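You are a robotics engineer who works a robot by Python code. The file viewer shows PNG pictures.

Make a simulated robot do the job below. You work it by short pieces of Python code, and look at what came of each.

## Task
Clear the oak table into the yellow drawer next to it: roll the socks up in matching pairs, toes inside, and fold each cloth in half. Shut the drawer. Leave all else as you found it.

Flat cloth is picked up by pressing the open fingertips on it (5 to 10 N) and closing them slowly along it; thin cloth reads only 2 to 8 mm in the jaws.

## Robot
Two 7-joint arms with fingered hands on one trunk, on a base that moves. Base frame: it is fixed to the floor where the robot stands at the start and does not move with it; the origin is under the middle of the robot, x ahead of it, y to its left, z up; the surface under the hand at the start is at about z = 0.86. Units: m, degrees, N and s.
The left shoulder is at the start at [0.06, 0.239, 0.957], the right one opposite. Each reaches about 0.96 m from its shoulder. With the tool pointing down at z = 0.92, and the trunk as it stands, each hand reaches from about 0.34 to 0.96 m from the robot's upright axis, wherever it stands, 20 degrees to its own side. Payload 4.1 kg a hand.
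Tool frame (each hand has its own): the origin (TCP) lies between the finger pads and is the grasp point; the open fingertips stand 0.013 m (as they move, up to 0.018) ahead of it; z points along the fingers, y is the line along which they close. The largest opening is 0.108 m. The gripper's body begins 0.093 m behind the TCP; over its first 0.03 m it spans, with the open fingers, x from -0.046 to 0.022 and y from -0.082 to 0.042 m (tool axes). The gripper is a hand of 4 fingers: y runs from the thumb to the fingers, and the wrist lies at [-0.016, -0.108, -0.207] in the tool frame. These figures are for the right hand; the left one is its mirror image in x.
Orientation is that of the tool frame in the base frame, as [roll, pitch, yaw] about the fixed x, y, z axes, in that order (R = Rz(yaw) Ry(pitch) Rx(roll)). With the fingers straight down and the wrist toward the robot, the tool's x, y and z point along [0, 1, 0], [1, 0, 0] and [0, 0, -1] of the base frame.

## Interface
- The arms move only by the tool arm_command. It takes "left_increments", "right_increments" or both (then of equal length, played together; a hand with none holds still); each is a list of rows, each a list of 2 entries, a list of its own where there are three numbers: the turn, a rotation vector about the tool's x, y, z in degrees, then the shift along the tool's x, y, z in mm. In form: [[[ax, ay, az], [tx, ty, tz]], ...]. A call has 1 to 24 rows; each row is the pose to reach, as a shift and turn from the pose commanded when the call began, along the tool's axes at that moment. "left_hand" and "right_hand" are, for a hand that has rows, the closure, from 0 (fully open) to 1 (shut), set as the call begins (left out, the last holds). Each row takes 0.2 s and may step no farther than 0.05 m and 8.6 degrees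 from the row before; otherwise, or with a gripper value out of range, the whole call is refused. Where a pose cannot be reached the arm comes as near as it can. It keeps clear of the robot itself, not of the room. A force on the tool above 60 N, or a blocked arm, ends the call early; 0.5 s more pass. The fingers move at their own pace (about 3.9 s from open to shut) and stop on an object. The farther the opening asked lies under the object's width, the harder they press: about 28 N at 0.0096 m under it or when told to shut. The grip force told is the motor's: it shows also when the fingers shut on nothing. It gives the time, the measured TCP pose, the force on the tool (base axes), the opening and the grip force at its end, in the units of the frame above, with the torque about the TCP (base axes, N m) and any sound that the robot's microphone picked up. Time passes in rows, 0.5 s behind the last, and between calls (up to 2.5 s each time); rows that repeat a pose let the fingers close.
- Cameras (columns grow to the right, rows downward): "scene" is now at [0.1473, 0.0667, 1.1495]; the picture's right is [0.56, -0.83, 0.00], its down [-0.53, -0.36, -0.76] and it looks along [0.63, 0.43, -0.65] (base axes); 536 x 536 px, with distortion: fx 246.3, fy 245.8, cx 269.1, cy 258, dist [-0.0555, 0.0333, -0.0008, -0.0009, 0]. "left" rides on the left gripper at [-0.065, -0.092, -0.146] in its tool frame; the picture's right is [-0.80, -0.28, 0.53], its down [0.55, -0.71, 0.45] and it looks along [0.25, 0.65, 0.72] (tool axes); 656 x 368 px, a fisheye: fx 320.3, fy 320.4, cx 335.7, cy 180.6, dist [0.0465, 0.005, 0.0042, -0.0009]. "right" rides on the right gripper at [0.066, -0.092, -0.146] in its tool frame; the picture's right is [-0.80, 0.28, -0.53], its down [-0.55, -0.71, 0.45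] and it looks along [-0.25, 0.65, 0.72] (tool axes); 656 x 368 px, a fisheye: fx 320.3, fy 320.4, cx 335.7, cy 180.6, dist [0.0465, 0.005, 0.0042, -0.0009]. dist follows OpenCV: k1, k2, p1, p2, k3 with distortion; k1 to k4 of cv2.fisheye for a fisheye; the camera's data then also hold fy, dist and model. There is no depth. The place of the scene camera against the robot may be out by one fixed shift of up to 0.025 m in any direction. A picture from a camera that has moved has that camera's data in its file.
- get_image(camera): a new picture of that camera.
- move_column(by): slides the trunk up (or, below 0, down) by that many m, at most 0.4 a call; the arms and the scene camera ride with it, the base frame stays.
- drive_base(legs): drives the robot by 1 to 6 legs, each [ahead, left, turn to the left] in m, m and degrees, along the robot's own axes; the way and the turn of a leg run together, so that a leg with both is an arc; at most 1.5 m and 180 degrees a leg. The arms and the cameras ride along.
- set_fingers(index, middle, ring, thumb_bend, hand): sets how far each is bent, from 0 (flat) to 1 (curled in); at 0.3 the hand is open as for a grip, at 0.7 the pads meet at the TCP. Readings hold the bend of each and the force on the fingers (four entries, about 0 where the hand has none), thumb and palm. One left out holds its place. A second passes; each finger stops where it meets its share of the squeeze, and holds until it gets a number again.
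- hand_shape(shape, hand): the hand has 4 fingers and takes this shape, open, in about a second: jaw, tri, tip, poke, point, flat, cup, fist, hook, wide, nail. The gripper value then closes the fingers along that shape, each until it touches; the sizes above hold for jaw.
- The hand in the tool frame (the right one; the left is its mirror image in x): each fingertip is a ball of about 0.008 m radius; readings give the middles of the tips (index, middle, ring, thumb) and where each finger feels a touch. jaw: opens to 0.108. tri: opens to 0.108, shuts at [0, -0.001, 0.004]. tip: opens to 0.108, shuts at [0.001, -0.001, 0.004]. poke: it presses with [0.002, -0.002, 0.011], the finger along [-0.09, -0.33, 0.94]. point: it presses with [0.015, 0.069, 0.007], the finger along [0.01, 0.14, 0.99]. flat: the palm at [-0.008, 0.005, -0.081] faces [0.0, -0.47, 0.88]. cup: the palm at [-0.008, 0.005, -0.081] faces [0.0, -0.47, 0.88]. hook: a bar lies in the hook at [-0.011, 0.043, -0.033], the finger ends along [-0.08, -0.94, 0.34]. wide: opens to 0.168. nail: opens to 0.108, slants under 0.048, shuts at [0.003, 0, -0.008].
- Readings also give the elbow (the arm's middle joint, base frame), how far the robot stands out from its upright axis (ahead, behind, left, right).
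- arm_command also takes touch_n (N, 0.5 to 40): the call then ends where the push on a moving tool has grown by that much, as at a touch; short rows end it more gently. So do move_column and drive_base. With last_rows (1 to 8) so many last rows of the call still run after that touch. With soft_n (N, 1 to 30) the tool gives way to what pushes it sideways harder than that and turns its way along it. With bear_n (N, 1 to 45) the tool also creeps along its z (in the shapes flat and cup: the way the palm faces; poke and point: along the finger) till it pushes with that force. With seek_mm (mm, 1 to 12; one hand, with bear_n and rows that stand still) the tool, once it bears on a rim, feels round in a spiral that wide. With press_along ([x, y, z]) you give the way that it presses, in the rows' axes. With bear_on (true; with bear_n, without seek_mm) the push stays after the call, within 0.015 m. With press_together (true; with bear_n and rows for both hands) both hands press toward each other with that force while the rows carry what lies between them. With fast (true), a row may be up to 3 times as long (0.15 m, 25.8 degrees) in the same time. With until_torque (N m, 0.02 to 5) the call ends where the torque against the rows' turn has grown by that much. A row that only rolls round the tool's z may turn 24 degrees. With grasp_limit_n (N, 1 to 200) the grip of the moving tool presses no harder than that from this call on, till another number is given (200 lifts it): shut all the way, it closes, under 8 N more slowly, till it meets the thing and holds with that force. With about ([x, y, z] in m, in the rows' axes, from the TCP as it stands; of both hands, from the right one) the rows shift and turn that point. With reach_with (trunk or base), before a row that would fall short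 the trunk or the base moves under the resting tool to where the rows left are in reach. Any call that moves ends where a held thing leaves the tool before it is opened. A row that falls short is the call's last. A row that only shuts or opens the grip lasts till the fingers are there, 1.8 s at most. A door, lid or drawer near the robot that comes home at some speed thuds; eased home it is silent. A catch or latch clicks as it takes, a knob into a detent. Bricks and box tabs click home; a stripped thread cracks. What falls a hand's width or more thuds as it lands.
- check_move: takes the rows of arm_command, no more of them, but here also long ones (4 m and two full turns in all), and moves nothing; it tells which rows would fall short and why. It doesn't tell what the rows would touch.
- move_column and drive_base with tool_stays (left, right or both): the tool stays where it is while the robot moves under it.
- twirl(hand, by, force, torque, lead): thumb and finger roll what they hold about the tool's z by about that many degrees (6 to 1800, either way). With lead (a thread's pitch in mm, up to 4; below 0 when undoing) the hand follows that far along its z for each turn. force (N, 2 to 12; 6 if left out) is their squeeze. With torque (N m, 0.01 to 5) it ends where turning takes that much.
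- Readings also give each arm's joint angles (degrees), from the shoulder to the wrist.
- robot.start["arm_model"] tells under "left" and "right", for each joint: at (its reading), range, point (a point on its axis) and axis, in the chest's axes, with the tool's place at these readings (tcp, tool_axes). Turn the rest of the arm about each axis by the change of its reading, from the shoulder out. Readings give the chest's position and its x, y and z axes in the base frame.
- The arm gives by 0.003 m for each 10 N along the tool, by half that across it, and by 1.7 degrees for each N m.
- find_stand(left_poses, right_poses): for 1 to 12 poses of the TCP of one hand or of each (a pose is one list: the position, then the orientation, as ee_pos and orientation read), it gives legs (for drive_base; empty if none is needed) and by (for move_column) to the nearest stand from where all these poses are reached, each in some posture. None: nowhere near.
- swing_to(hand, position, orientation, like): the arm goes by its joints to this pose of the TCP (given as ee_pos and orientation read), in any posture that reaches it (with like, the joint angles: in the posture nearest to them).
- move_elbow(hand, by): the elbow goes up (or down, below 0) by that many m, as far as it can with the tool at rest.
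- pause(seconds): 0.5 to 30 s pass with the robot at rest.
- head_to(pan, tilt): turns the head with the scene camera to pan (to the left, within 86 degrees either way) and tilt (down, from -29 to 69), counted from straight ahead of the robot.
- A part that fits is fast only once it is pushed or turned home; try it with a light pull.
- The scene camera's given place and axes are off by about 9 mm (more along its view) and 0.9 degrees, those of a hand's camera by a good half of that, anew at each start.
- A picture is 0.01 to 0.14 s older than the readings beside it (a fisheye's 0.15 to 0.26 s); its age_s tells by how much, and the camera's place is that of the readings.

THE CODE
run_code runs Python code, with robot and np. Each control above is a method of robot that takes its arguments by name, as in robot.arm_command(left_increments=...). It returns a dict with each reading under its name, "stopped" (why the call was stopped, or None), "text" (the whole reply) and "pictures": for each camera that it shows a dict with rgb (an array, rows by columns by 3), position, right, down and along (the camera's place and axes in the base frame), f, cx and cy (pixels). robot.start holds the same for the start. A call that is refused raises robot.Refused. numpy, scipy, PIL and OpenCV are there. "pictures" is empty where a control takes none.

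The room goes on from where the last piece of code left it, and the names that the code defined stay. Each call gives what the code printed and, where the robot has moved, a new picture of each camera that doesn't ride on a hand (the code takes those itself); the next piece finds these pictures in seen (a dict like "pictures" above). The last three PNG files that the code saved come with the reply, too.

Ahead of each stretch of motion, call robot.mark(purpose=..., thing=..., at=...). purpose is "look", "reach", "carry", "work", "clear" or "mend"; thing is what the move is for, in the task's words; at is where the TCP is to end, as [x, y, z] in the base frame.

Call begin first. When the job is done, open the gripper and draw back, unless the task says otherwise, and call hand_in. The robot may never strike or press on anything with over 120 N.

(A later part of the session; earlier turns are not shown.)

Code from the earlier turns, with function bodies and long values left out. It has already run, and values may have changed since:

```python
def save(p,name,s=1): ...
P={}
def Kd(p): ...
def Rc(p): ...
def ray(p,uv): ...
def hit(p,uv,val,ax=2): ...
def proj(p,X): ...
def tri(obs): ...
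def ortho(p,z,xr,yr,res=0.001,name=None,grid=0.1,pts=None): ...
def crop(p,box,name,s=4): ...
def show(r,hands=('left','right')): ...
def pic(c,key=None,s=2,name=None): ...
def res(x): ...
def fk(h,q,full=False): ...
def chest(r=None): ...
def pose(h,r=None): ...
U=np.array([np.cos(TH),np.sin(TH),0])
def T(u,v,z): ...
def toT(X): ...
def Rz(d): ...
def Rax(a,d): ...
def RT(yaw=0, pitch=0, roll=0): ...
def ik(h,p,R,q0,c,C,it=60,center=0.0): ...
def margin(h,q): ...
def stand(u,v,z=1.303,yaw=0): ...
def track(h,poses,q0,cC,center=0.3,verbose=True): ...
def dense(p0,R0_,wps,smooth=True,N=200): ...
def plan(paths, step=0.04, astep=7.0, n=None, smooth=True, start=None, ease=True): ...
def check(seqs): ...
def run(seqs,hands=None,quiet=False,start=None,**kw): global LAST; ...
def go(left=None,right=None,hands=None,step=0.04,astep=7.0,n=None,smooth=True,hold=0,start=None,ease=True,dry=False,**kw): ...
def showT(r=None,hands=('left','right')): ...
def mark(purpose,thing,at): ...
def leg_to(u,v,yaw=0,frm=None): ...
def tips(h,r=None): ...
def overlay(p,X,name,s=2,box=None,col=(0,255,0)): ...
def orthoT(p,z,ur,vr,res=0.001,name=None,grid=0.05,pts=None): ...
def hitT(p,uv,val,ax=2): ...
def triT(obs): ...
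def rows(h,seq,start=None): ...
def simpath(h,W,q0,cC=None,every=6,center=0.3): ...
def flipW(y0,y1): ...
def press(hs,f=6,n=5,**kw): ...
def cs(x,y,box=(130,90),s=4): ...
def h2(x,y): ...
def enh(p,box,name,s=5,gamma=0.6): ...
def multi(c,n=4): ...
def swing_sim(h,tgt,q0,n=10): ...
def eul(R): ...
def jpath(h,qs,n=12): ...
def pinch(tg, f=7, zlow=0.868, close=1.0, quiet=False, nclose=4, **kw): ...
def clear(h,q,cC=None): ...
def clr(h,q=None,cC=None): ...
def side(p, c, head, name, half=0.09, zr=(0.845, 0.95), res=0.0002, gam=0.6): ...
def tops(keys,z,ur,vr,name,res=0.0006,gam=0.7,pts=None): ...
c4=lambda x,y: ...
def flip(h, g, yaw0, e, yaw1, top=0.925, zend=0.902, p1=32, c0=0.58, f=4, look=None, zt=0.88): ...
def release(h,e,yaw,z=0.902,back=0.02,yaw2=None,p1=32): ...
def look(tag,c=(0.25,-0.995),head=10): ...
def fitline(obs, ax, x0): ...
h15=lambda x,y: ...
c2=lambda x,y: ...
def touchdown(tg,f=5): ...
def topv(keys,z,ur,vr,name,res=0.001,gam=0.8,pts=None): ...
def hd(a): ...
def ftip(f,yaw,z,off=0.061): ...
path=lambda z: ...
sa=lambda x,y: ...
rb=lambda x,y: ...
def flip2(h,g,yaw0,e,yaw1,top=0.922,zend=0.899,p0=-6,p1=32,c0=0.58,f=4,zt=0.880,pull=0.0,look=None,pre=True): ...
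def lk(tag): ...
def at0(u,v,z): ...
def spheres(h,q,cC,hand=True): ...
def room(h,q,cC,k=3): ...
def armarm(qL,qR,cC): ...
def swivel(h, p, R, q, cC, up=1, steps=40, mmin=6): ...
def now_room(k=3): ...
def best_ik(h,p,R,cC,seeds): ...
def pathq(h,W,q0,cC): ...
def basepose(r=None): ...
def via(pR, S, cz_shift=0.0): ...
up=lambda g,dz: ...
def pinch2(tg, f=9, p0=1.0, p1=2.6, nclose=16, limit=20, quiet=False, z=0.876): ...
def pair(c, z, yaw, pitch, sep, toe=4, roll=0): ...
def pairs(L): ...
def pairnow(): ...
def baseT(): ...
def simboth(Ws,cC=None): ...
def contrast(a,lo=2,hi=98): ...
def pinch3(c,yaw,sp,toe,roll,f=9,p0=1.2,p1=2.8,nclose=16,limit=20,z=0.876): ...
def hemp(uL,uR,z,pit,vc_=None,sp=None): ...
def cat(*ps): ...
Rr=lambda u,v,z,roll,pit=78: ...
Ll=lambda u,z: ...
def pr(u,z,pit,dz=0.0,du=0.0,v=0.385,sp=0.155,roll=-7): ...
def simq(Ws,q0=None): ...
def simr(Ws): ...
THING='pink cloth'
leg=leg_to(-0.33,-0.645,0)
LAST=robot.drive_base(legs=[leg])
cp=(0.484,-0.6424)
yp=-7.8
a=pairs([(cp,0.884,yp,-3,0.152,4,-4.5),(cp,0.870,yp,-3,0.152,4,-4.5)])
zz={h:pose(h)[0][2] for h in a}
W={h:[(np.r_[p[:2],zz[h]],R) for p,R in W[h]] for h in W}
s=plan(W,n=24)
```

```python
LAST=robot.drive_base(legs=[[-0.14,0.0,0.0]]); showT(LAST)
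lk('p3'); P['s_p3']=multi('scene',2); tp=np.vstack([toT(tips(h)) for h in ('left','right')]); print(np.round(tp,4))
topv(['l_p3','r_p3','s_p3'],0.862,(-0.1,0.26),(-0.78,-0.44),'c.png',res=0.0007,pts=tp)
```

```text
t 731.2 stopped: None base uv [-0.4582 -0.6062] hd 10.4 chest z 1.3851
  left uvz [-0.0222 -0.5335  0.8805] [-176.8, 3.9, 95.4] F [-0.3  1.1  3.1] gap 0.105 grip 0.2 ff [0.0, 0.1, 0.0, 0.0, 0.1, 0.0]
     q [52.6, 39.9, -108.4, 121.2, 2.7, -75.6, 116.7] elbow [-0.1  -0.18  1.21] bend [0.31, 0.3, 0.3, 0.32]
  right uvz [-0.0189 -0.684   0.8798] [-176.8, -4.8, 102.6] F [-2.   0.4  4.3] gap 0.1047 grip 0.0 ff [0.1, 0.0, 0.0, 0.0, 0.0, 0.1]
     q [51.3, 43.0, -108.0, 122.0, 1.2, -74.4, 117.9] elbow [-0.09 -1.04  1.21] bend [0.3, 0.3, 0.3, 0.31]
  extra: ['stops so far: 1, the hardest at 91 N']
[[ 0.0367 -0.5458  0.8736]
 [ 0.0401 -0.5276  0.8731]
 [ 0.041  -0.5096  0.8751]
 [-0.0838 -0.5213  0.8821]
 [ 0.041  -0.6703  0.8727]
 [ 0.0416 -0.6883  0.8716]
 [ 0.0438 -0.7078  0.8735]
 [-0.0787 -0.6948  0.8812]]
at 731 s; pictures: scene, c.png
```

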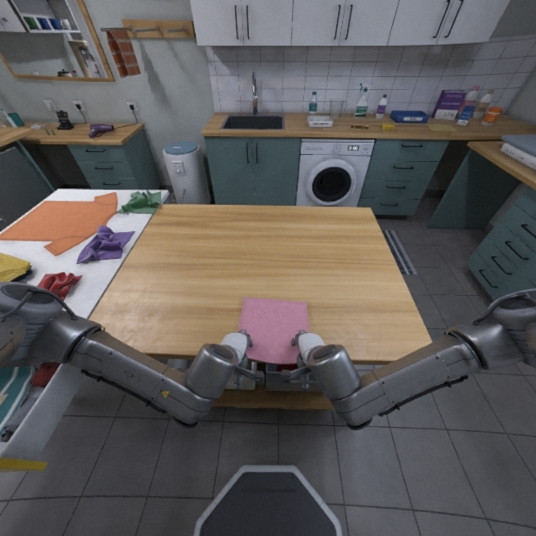

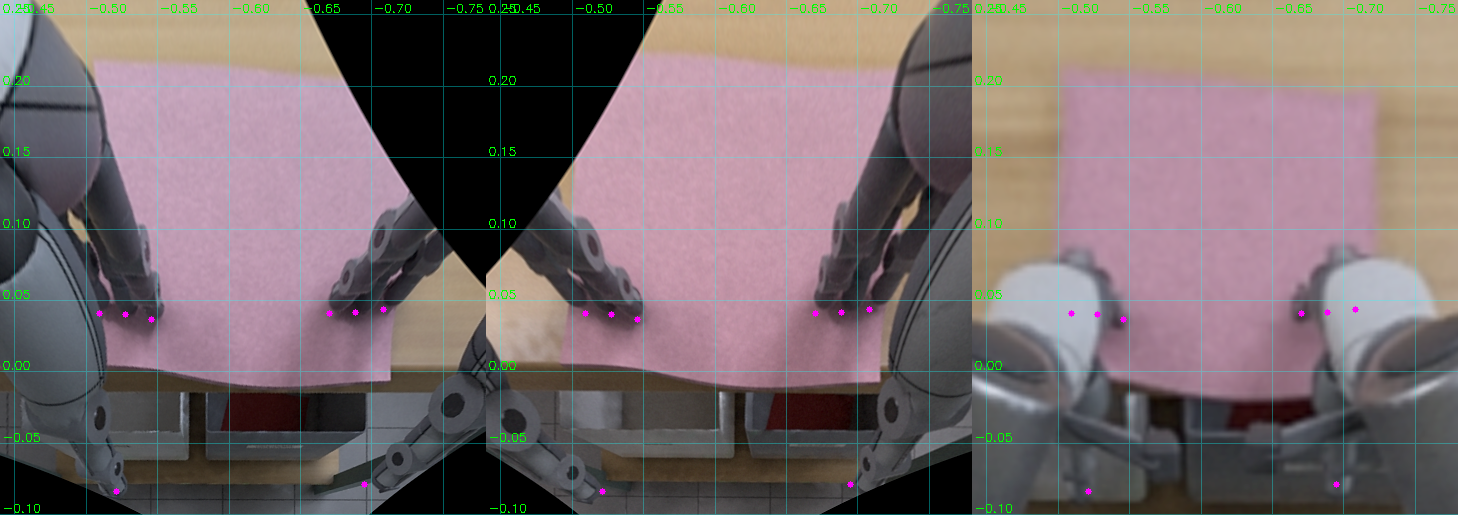

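```python
a={'left':[(pose('left')[0]-0.0285*U,pose('left')[1])],'right':[(pose('right')[0]-0.019*U,pose('right')[1])]}
s=plan(a,n=5); s={h:[pose(h)]*2+s[h] for h in s}
if 'every row' in check(s):
    run(s,bear_n=5)
    lk('p4'); P['s_p4']=multi('scene',2); tp=np.vstack([toT(tips(h)) for h in ('left','right')]); print(np.round(tp,4))
    topv(['l_p4','r_p4','s_p4'],0.862,(-0.1,0.22),(-0.78,-0.44),'c.png',res=0.0007,pts=tp)
    v1=-0.604; sep3=0.165; r3=-5
    W=pairs([((-0.045,-0.608),0.895,0,6,0.155,3,-5),((-0.05,v1),0.89,0,35,sep3,1,r3),((-0.055,v1),0.872,0,66,sep3,0,r3)])
    simr(W); go(**W,step=0.03,astep=6,dry=True)
```

```text
check: every row is in reach
left fingertips at the last pose, as now bent (base frame): [[0.59, -0.517, 0.874], [0.591, -0.499, 0.873], [0.589, -0.481, 0.876], [0.468, -0.512, 0.882]]
right fingertips at the last pose, as now bent (base frame): [[0.625, -0.637, 0.873], [0.629, -0.654, 0.871], [0.633, -0.673, 0.873], [0.509, -0.68, 0.88]]
t 733.2 stopped: None base uv [-0.4582 -0.6062] hd 10.4 chest z 1.3851
  left uvz [-0.0507 -0.5332  0.8795] [-177.0, 3.9, 95.4] F [0.2 1.6 4.1] gap 0.1046 grip 0.1 ff [0.0, 0.0, 0.0, 0.0, 0.0, 0.0]
     q [50.0, 39.7, -109.3, 123.8, -0.6, -79.3, 117.2] elbow [-0.11 -0.18  1.2 ] bend [0.31, 0.3, 0.3, 0.32]
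  right uvz [-0.0372 -0.6833  0.8791] [-177.3, -4.8, 102.8] F [ 0.5 -0.7  4.3] gap 0.1046 grip 0.1 ff [0.1, 0.1, 0.0, 0.1, 0.0, 0.0]
     q [49.3, 42.6, -108.5, 123.6, -1.5, -77.1, 118.2] elbow [-0.1  -1.04  1.2 ] bend [0.3, 0.3, 0.3, 0.31]
  extra: ["left joints allow a turn about the tool's z of: [320.0, -60.0]", "right joints allow a turn about the tool's z of: [70.0, -360.0]", 'stops so far: 1, the hardest at 91 N']
[[ 0.0082 -0.5455  0.8728]
 [ 0.0116 -0.5273  0.8723]
 [ 0.0125 -0.5093  0.8743]
 [-0.1123 -0.521   0.8809]
 [ 0.0227 -0.6695  0.8725]
 [ 0.0246 -0.6883  0.8717]
 [ 0.0256 -0.707   0.8734]
 [-0.097  -0.6943  0.88  ]]
left [(np.float64(0.0), (0.076, 'fing', 'oak')), (np.float64(0.0), (0.093, 'fing', 'oak')), (np.float64(0.0), (0.099, 'fing', 'oak'))]
right [(np.float64(0.0), (0.076, 'fing', 'oak')), (np.float64(0.0), (0.093, 'fing', 'oak')), (np.float64(0.0), (0.099, 'fing', 'oak'))]
rows 12
check: every row is in reach
left fingertips at the last pose, as now bent (base frame): [[0.552, -0.507, 0.925], [0.552, -0.489, 0.926], [0.547, -0.471, 0.927], [0.5, -0.499, 0.814]]
right fingertips at the last pose, as now bent (base frame): [[0.577, -0.652, 0.924], [0.581, -0.67, 0.923], [0.583, -0.688, 0.924], [0.529, -0.676, 0.813]]
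at 734 s; pictures: scene, c.png
```

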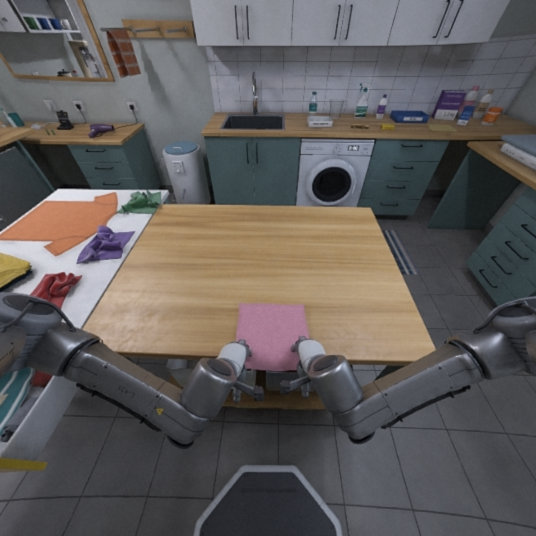

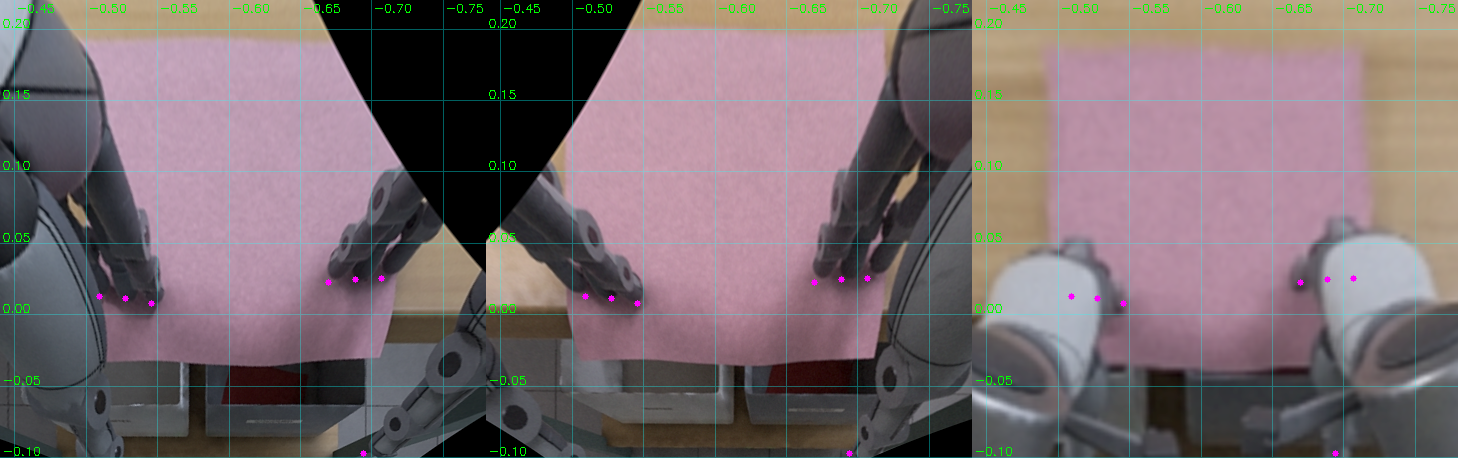

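```python
mark('reach',THING,T(-0.012,v1,0.866))
v1=-0.605
W=pairs([((-0.045,-0.608),0.895,0,6,0.155,3,-5),((-0.05,v1),0.89,0,35,sep3,1,r3),((-0.05,v1),0.868,0,68,sep3,0,r3)])
go(**W,step=0.03,astep=6.5,hands={'left':0.2,'right':0.2})
P['l_p5']=multi('left',4); P['r_p5']=multi('right',4); P['s_p5']=multi('scene',4)
enh(P['l_p5'],(300,40,656,368),'a.png',3,0.6); enh(P['r_p5'],(20,40,400,368),'b.png',3,0.6); enh(P['s_p5'],(205,285,345,405),'c.png',7,0.9)
for h in ('left','right'): print(np.round(toT(tips(h))[[0,3]],4))
```

```text
t 737.1 stopped: None base uv [-0.4582 -0.6062] hd 10.4 chest z 1.3855
  left uvz [-0.0509 -0.5231  0.8676] [112.2, 1.6, 94.2] F [-0.8 -0.1  0.2] gap 0.0874 grip 0.1 ff [0.0, 0.0, 0.0, 0.0, 0.0, 0.1]
     q [20.4, 26.4, -103.0, 75.2, -82.7, -100.1, 134.8] elbow [-0.26 -0.23  1.05] bend [0.38, 0.38, 0.38, 0.37]
  right uvz [-0.05   -0.6881  0.8656] [112.5, -1.8, 103.5] F [-2.2  2.4 -0.1] gap 0.0866 grip 0.1 ff [0.0, 0.0, 0.1, 0.1, 0.0, 0.0]
     q [19.3, 26.8, -102.3, 75.4, -82.0, -101.4, 134.7] elbow [-0.25 -0.98  1.05] bend [0.38, 0.38, 0.38, 0.37]
  extra: ["left joints allow a turn about the tool's z of: [260.0, -60.0]", "right joints allow a turn about the tool's z of: [60.0, -260.0]", 'stops so far: 1, the hardest at 91 N']
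[[-0.0286 -0.533   0.9128]
 [-0.0677 -0.5165  0.8192]]
[[-0.0277 -0.6797  0.9115]
 [-0.0657 -0.6934  0.8178]]
at 737 s; pictures: scene, a.png, b.png, c.png
```

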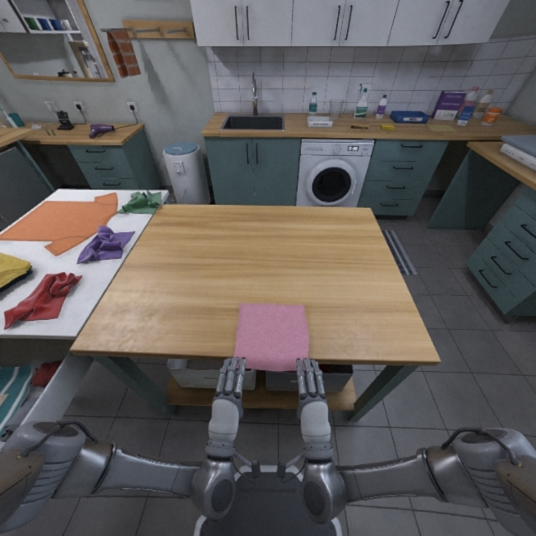

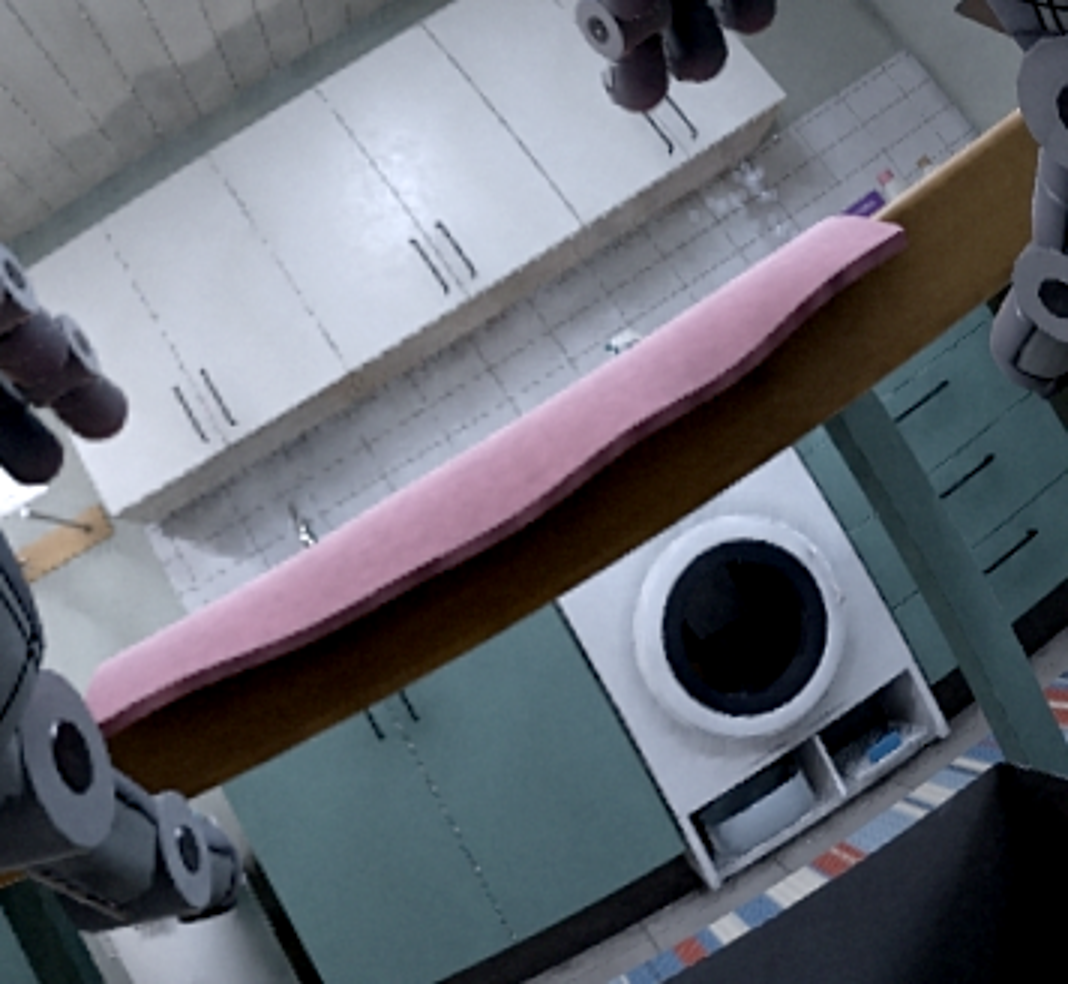

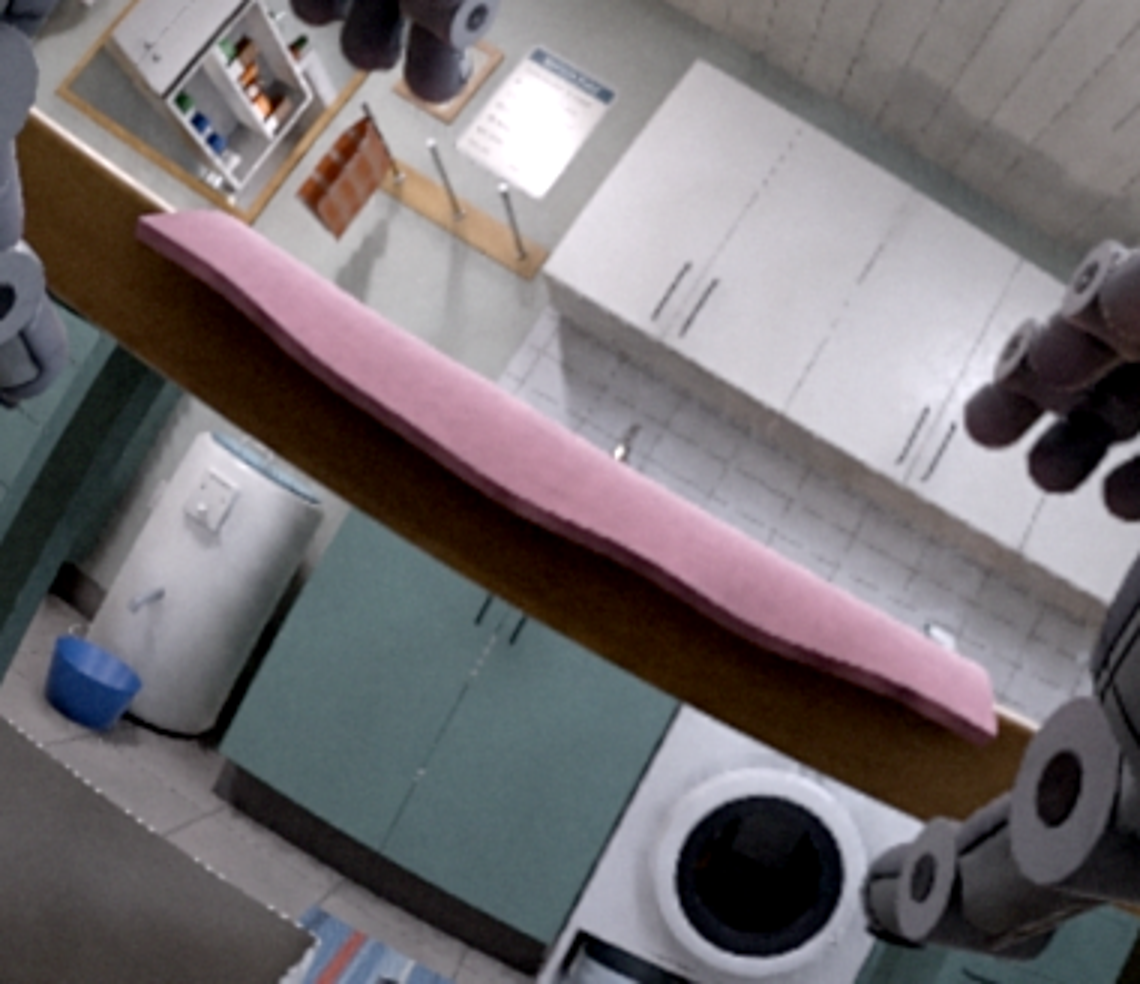

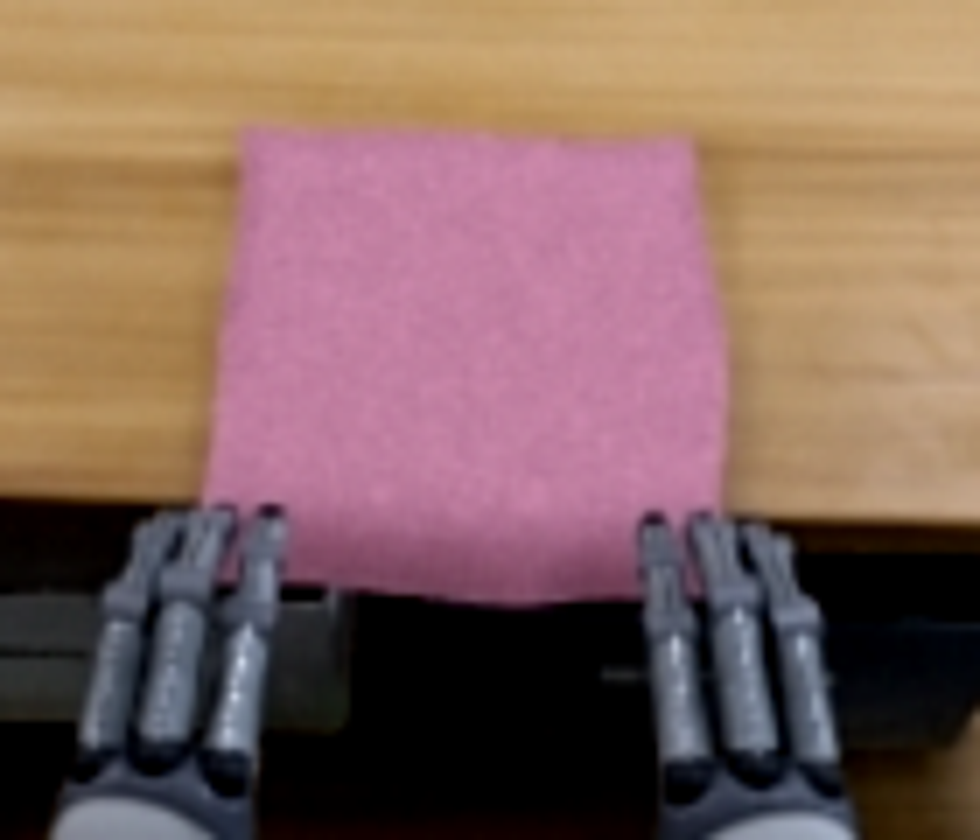

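```python
W=cat(hemp(-0.0135,-0.0135,0.864,74))
s=plan(W,n=5); s={h:s[h]+[s[h][-1]]*11 for h in s}
if 'every row' in check(s):
    run(s,hands={'left':1.0,'right':1.0},grasp_limit_n=20)
    P['l_p6']=multi('left',3); P['r_p6']=multi('right',3); P['s_p6']=multi('scene',3)
    enh(P['l_p6'],(300,40,656,368),'a.png',3,0.6); enh(P['r_p6'],(20,40,400,368),'b.png',3,0.6); enh(P['s_p6'],(205,285,345,405),'c.png',7,0.9)
    c,z,y,sp=pairnow(); print(c,z,y,sp)
    W=pairs([((-0.008,c[1]),0.895,0,64,sp+0.001,0,r3),((0.03,c[1]),0.94,0,40,sp+0.002,0,r3),((0.075,c[1]),1.0,0,16,sp+0.003,0,r3),((0.10,c[1]),1.06,0,4,sp+0.003,0,r3),((0.10,c[1]),1.10,0,0,sp+0.003,0,r3)])
    go(**W,step=0.03,astep=6,dry=True)
```

```text
check: every row is in reach
left fingertips at the last pose, as now bent (base frame): [[0.584, -0.503, 0.913], [0.583, -0.484, 0.912], [0.577, -0.467, 0.913], [0.554, -0.493, 0.814]]
right fingertips at the last pose, as now bent (base frame): [[0.607, -0.648, 0.912], [0.611, -0.666, 0.912], [0.612, -0.685, 0.914], [0.582, -0.667, 0.814]]
t 740.8 stopped: None base uv [-0.4582 -0.6062] hd 10.4 chest z 1.3857
  left uvz [-0.014  -0.5223  0.8643] [105.7, 1.4, 94.1] F [-3.  -0.2  2. ] gap 0.0 grip 20.6 ff [0.1, 0.0, 0.0, 0.0, 0.2, 0.1]
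     q [20.4, 23.4, -97.9, 64.9, -87.2, -99.1, 140.9] elbow [-0.26 -0.25  1.04] bend [0.7, 0.71, 0.72, 0.7]
  right uvz [-0.0144 -0.6868  0.865 ] [105.9, -1.5, 103.8] F [-3.4  3.4  2.1] gap 0.0 grip 19.7 ff [0.0, 0.1, 0.1, 0.0, 0.1, 0.0]
     q [19.4, 24.0, -97.2, 65.8, -86.7, -100.3, 139.9] elbow [-0.25 -0.96  1.04] bend [0.69, 0.7, 0.71, 0.7]
  extra: ['left_mean force: [-1.98, -0.85, 0.48]', 'right_mean force: [-2.58, 2.96, -0.02]', "left joints allow a turn about the tool's z of: [260.0, -40.0]", "right joints allow a turn about the tool's z of: [40.0, -260.0]", 'stops so far: 1, the hardest at 91 N']
[-0.0142 -0.6046] 0.8646499999999999 -0.15053539452250675 0.16445771493000869
rows 14
check: every row is in reach
left fingertips at the last pose, as now bent (base frame): [[0.683, -0.484, 1.097], [0.678, -0.469, 1.094], [0.674, -0.45, 1.096], [0.667, -0.478, 1.096]]
right fingertips at the last pose, as now bent (base frame): [[0.705, -0.634, 1.096], [0.708, -0.649, 1.094], [0.709, -0.669, 1.096], [0.692, -0.644, 1.095]]
at 741 s; pictures: scene, a.png, b.png, c.png
```

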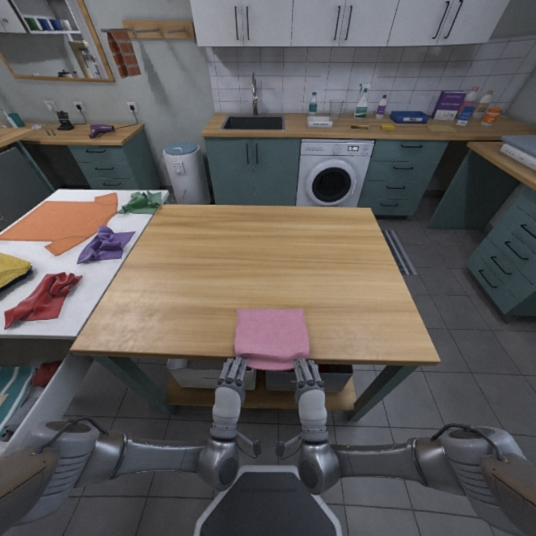

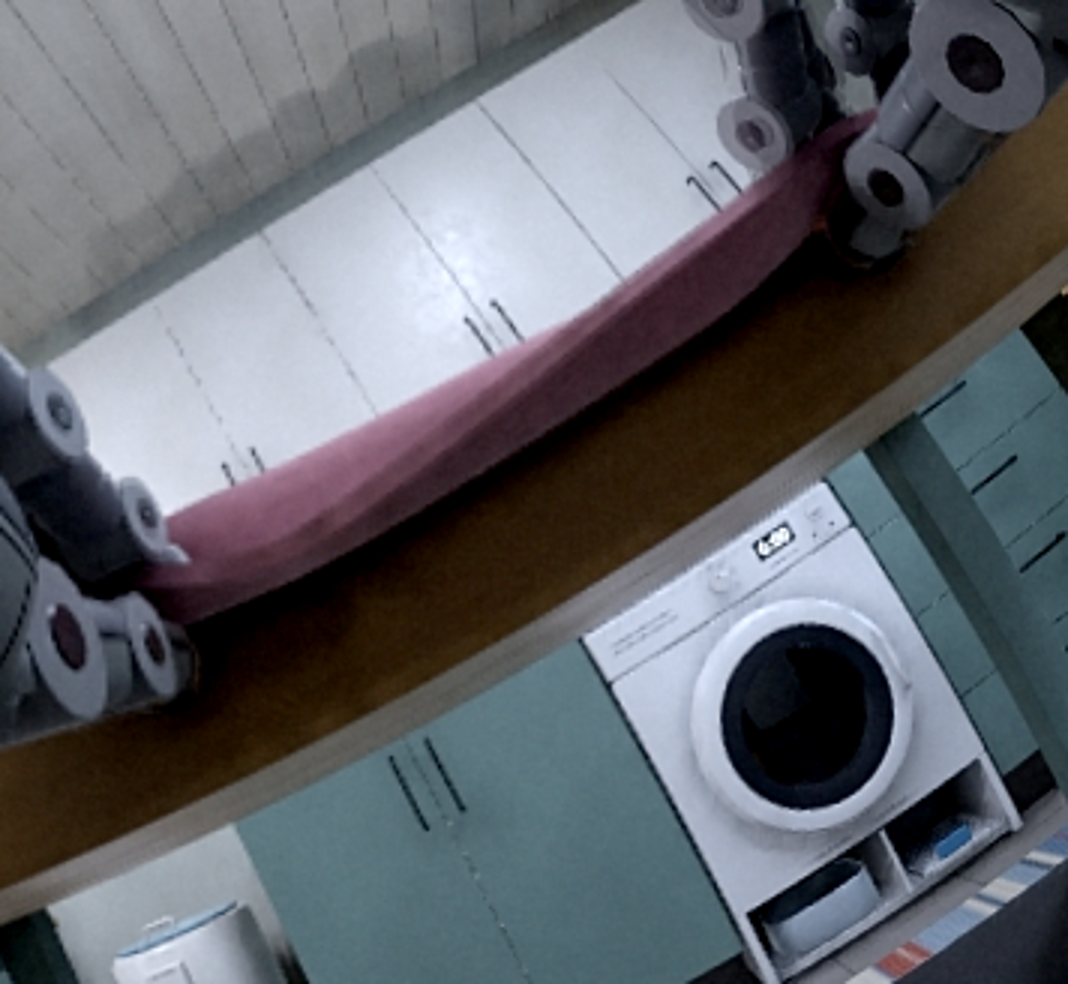

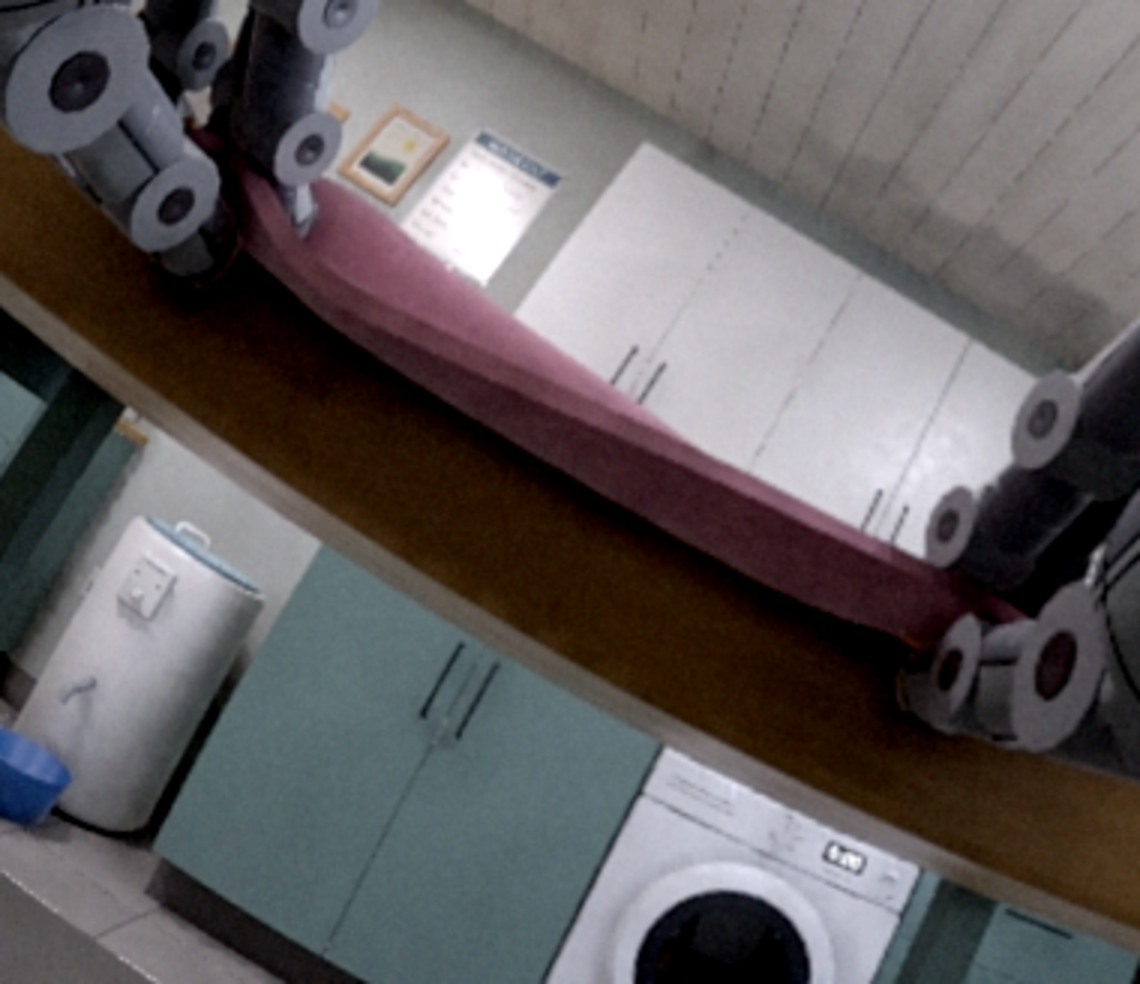

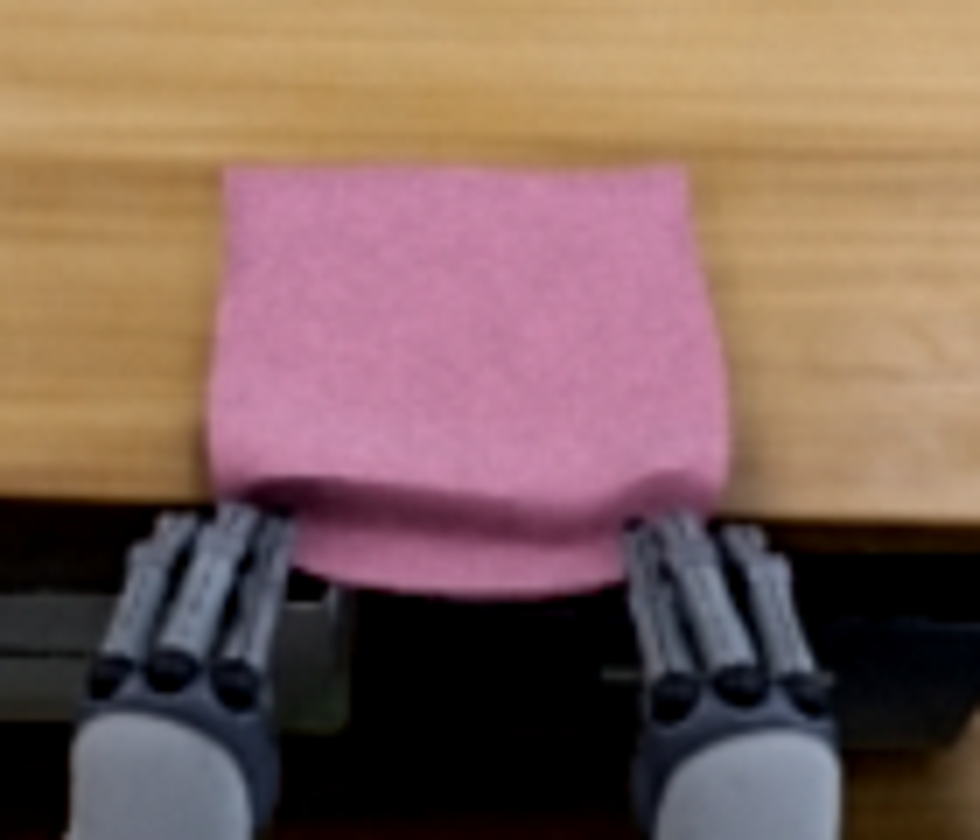

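```python
mark('carry',THING,T(-0.03,0.39,0.66))
W=pairs([((-0.014,c[1]),0.895,0,64,sp+0.001,0,r3),((0.02,c[1]),0.94,0,40,sp+0.002,0,r3),((0.06,c[1]),1.0,0,16,sp+0.003,0,r3)])
s=plan(W,0.028,6)
if 'every row' in check(s):
    run(s)
    lk('p7'); save(P['l_p7'],'a.png',1.5); save(P['r_p7'],'b.png',1.5)
    W=pairs([((0.08,c[1]),1.06,0,5,sp+0.003,0,r3),((0.08,c[1]),1.10,0,1,sp+0.003,0,r3)]); simr(W); go(**W,step=0.03,dry=True)
```

```text
check: every row is in reach
left fingertips at the last pose, as now bent (base frame): [[0.644, -0.491, 0.998], [0.64, -0.475, 0.995], [0.635, -0.456, 0.997], [0.629, -0.485, 0.993]]
right fingertips at the last pose, as now bent (base frame): [[0.666, -0.641, 0.997], [0.67, -0.655, 0.995], [0.671, -0.675, 0.996], [0.654, -0.65, 0.992]]
t 743.8 stopped: None base uv [-0.4582 -0.6062] hd 10.4 chest z 1.3846
  left uvz [ 0.0606 -0.5208  0.9992] [164.1, 5.3, 97.8] F [-1.4 -2.9 -0.1] gap 0.0 grip 20.5 ff [0.1, 0.0, 0.0, 0.0, 0.0, 0.1]
     q [36.9, 41.6, -80.3, 126.4, -11.6, -84.3, 95.6] elbow [-0.16 -0.15  1.15] bend [0.7, 0.71, 0.72, 0.7]
  right uvz [ 0.0611 -0.6869  0.9997] [164.0, -4.9, 100.3] F [-2.   4.1 -0.3] gap 0.0 grip 20.2 ff [0.0, 0.0, 0.1, 0.0, 0.0, 0.0]
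     q [35.4, 42.3, -79.3, 127.3, -12.4, -85.9, 95.6] elbow [-0.15 -1.05  1.15] bend [0.7, 0.71, 0.71, 0.7]
  extra: ["left joints allow a turn about the tool's z of: [260.0, -40.0]", "right joints allow a turn about the tool's z of: [40.0, -270.0]", 'stops so far: 1, the hardest at 91 N']
left [(np.float64(0.0), (0.233, 'thumb', 'oak')), (np.float64(0.0), (0.276, 'thumb', 'oak'))]
right [(np.float64(0.0), (0.233, 'thumb', 'oak')), (np.float64(0.0), (0.276, 'thumb', 'oak'))]
rows 4
check: every row is in reach
left fingertips at the last pose, as now bent (base frame): [[0.662, -0.488, 1.096], [0.658, -0.473, 1.095], [0.654, -0.454, 1.097], [0.648, -0.483, 1.097]]
right fingertips at the last pose, as now bent (base frame): [[0.685, -0.639, 1.096], [0.687, -0.658, 1.094], [0.688, -0.674, 1.096], [0.672, -0.649, 1.095]]
at 744 s; pictures: scene, a.png, b.png
```

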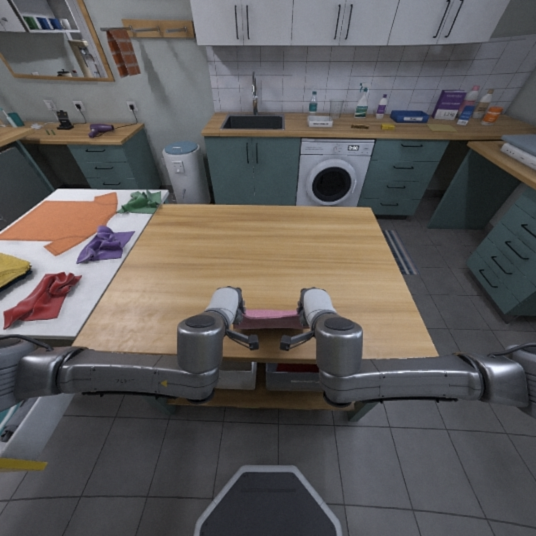

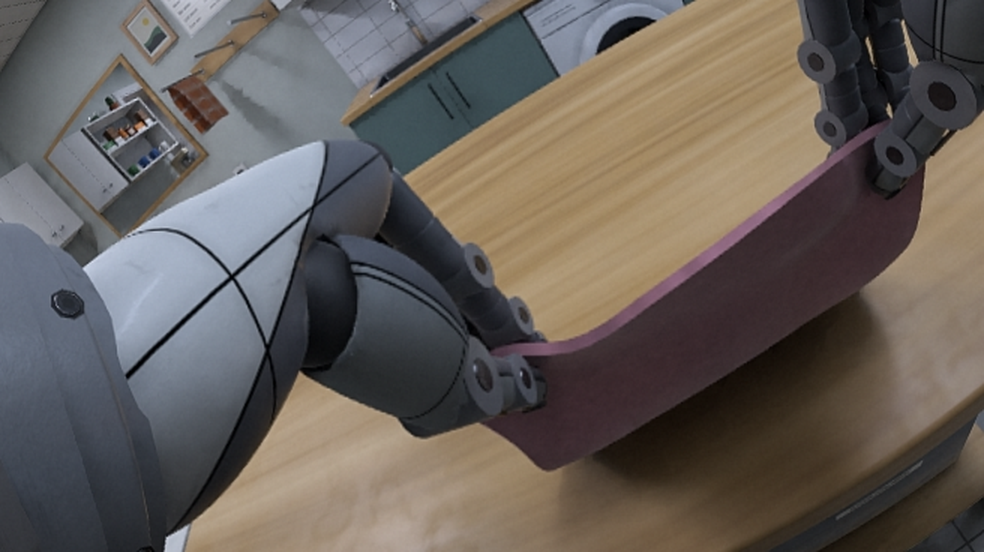

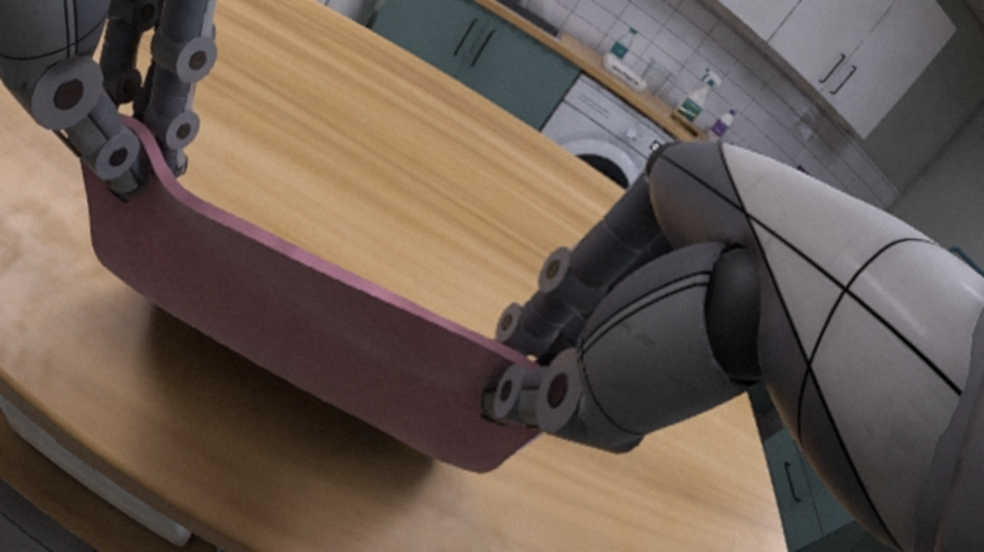

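```python
W=pairs([((0.072,c[1]),1.06,0,5,0.165,0,r3),((0.065,c[1]),1.10,0,1,0.165,0,r3)])
go(**W,step=0.03)
leg=leg_to(-0.535,0.39,0); print(leg)
LAST=robot.drive_base(legs=[leg]); showT(LAST)
lk('p8'); P['s_p8']=multi('scene',3); save(P['l_p8'],'a.png',1.5); save(P['r_p8'],'b.png',1.5); enh(P['s_p8'],(170,240,400,460),'c.png',4,0.9)
```

```text
t 745.2 stopped: None base uv [-0.4582 -0.6062] hd 10.4 chest z 1.3845
  left uvz [ 0.0652 -0.5221  1.1008] [178.9, 4.9, 98.8] F [-0.1 -3.   0.2] gap 0.0 grip 19.8 ff [0.1, 0.1, 0.0, 0.1, 0.1, 0.0]
     q [49.4, 43.1, -66.2, 136.6, 24.5, -97.1, 90.6] elbow [-0.1  -0.16  1.22] bend [0.69, 0.71, 0.72, 0.7]
  right uvz [ 0.0639 -0.6883  1.0999] [178.7, -5.1, 99.4] F [-1.4  5.  -0.1] gap 0.0 grip 20.1 ff [0.0, 0.1, 0.1, 0.0, 0.1, 0.0]
     q [47.7, 44.9, -65.5, 138.2, 23.6, -97.8, 91.6] elbow [-0.1  -1.05  1.22] bend [0.7, 0.71, 0.71, 0.7]
  extra: ["left joints allow a turn about the tool's z of: [270.0, -60.0]", "right joints allow a turn about the tool's z of: [60.0, -270.0]", 'stops so far: 1, the hardest at 91 N']
[-0.0647, 0.9971, -1.4]
t 751.4 stopped: None base uv [-0.5205  0.3959] hd 7.9 chest z 1.3845
  left uvz [0.0029 0.4581 1.1006] [179.0, 4.8, 96.6] F [ 0.1 -2.3  1. ] gap 0.0 grip 20.0 ff [0.1, 0.0, 0.1, 0.1, 0.0, 0.1]
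     q [49.4, 43.1, -66.2, 136.5, 24.6, -97.2, 90.6] elbow [-0.15  0.82  1.22] bend [0.69, 0.71, 0.72, 0.7]
  right uvz [-0.0045  0.2929  1.1   ] [178.9, -4.9, 97.1] F [-1.1  1.9 -0.4] gap 0.0 grip 19.7 ff [0.1, 0.1, 0.0, 0.0, 0.0, 0.0]
     q [47.9, 44.7, -65.5, 138.0, 23.9, -98.0, 91.5] elbow [-0.18 -0.06  1.22] bend [0.7, 0.71, 0.71, 0.7]
  extra: ['stops so far: 1, the hardest at 91 N']
at 752 s; pictures: scene, a.png, b.png, c.png
```

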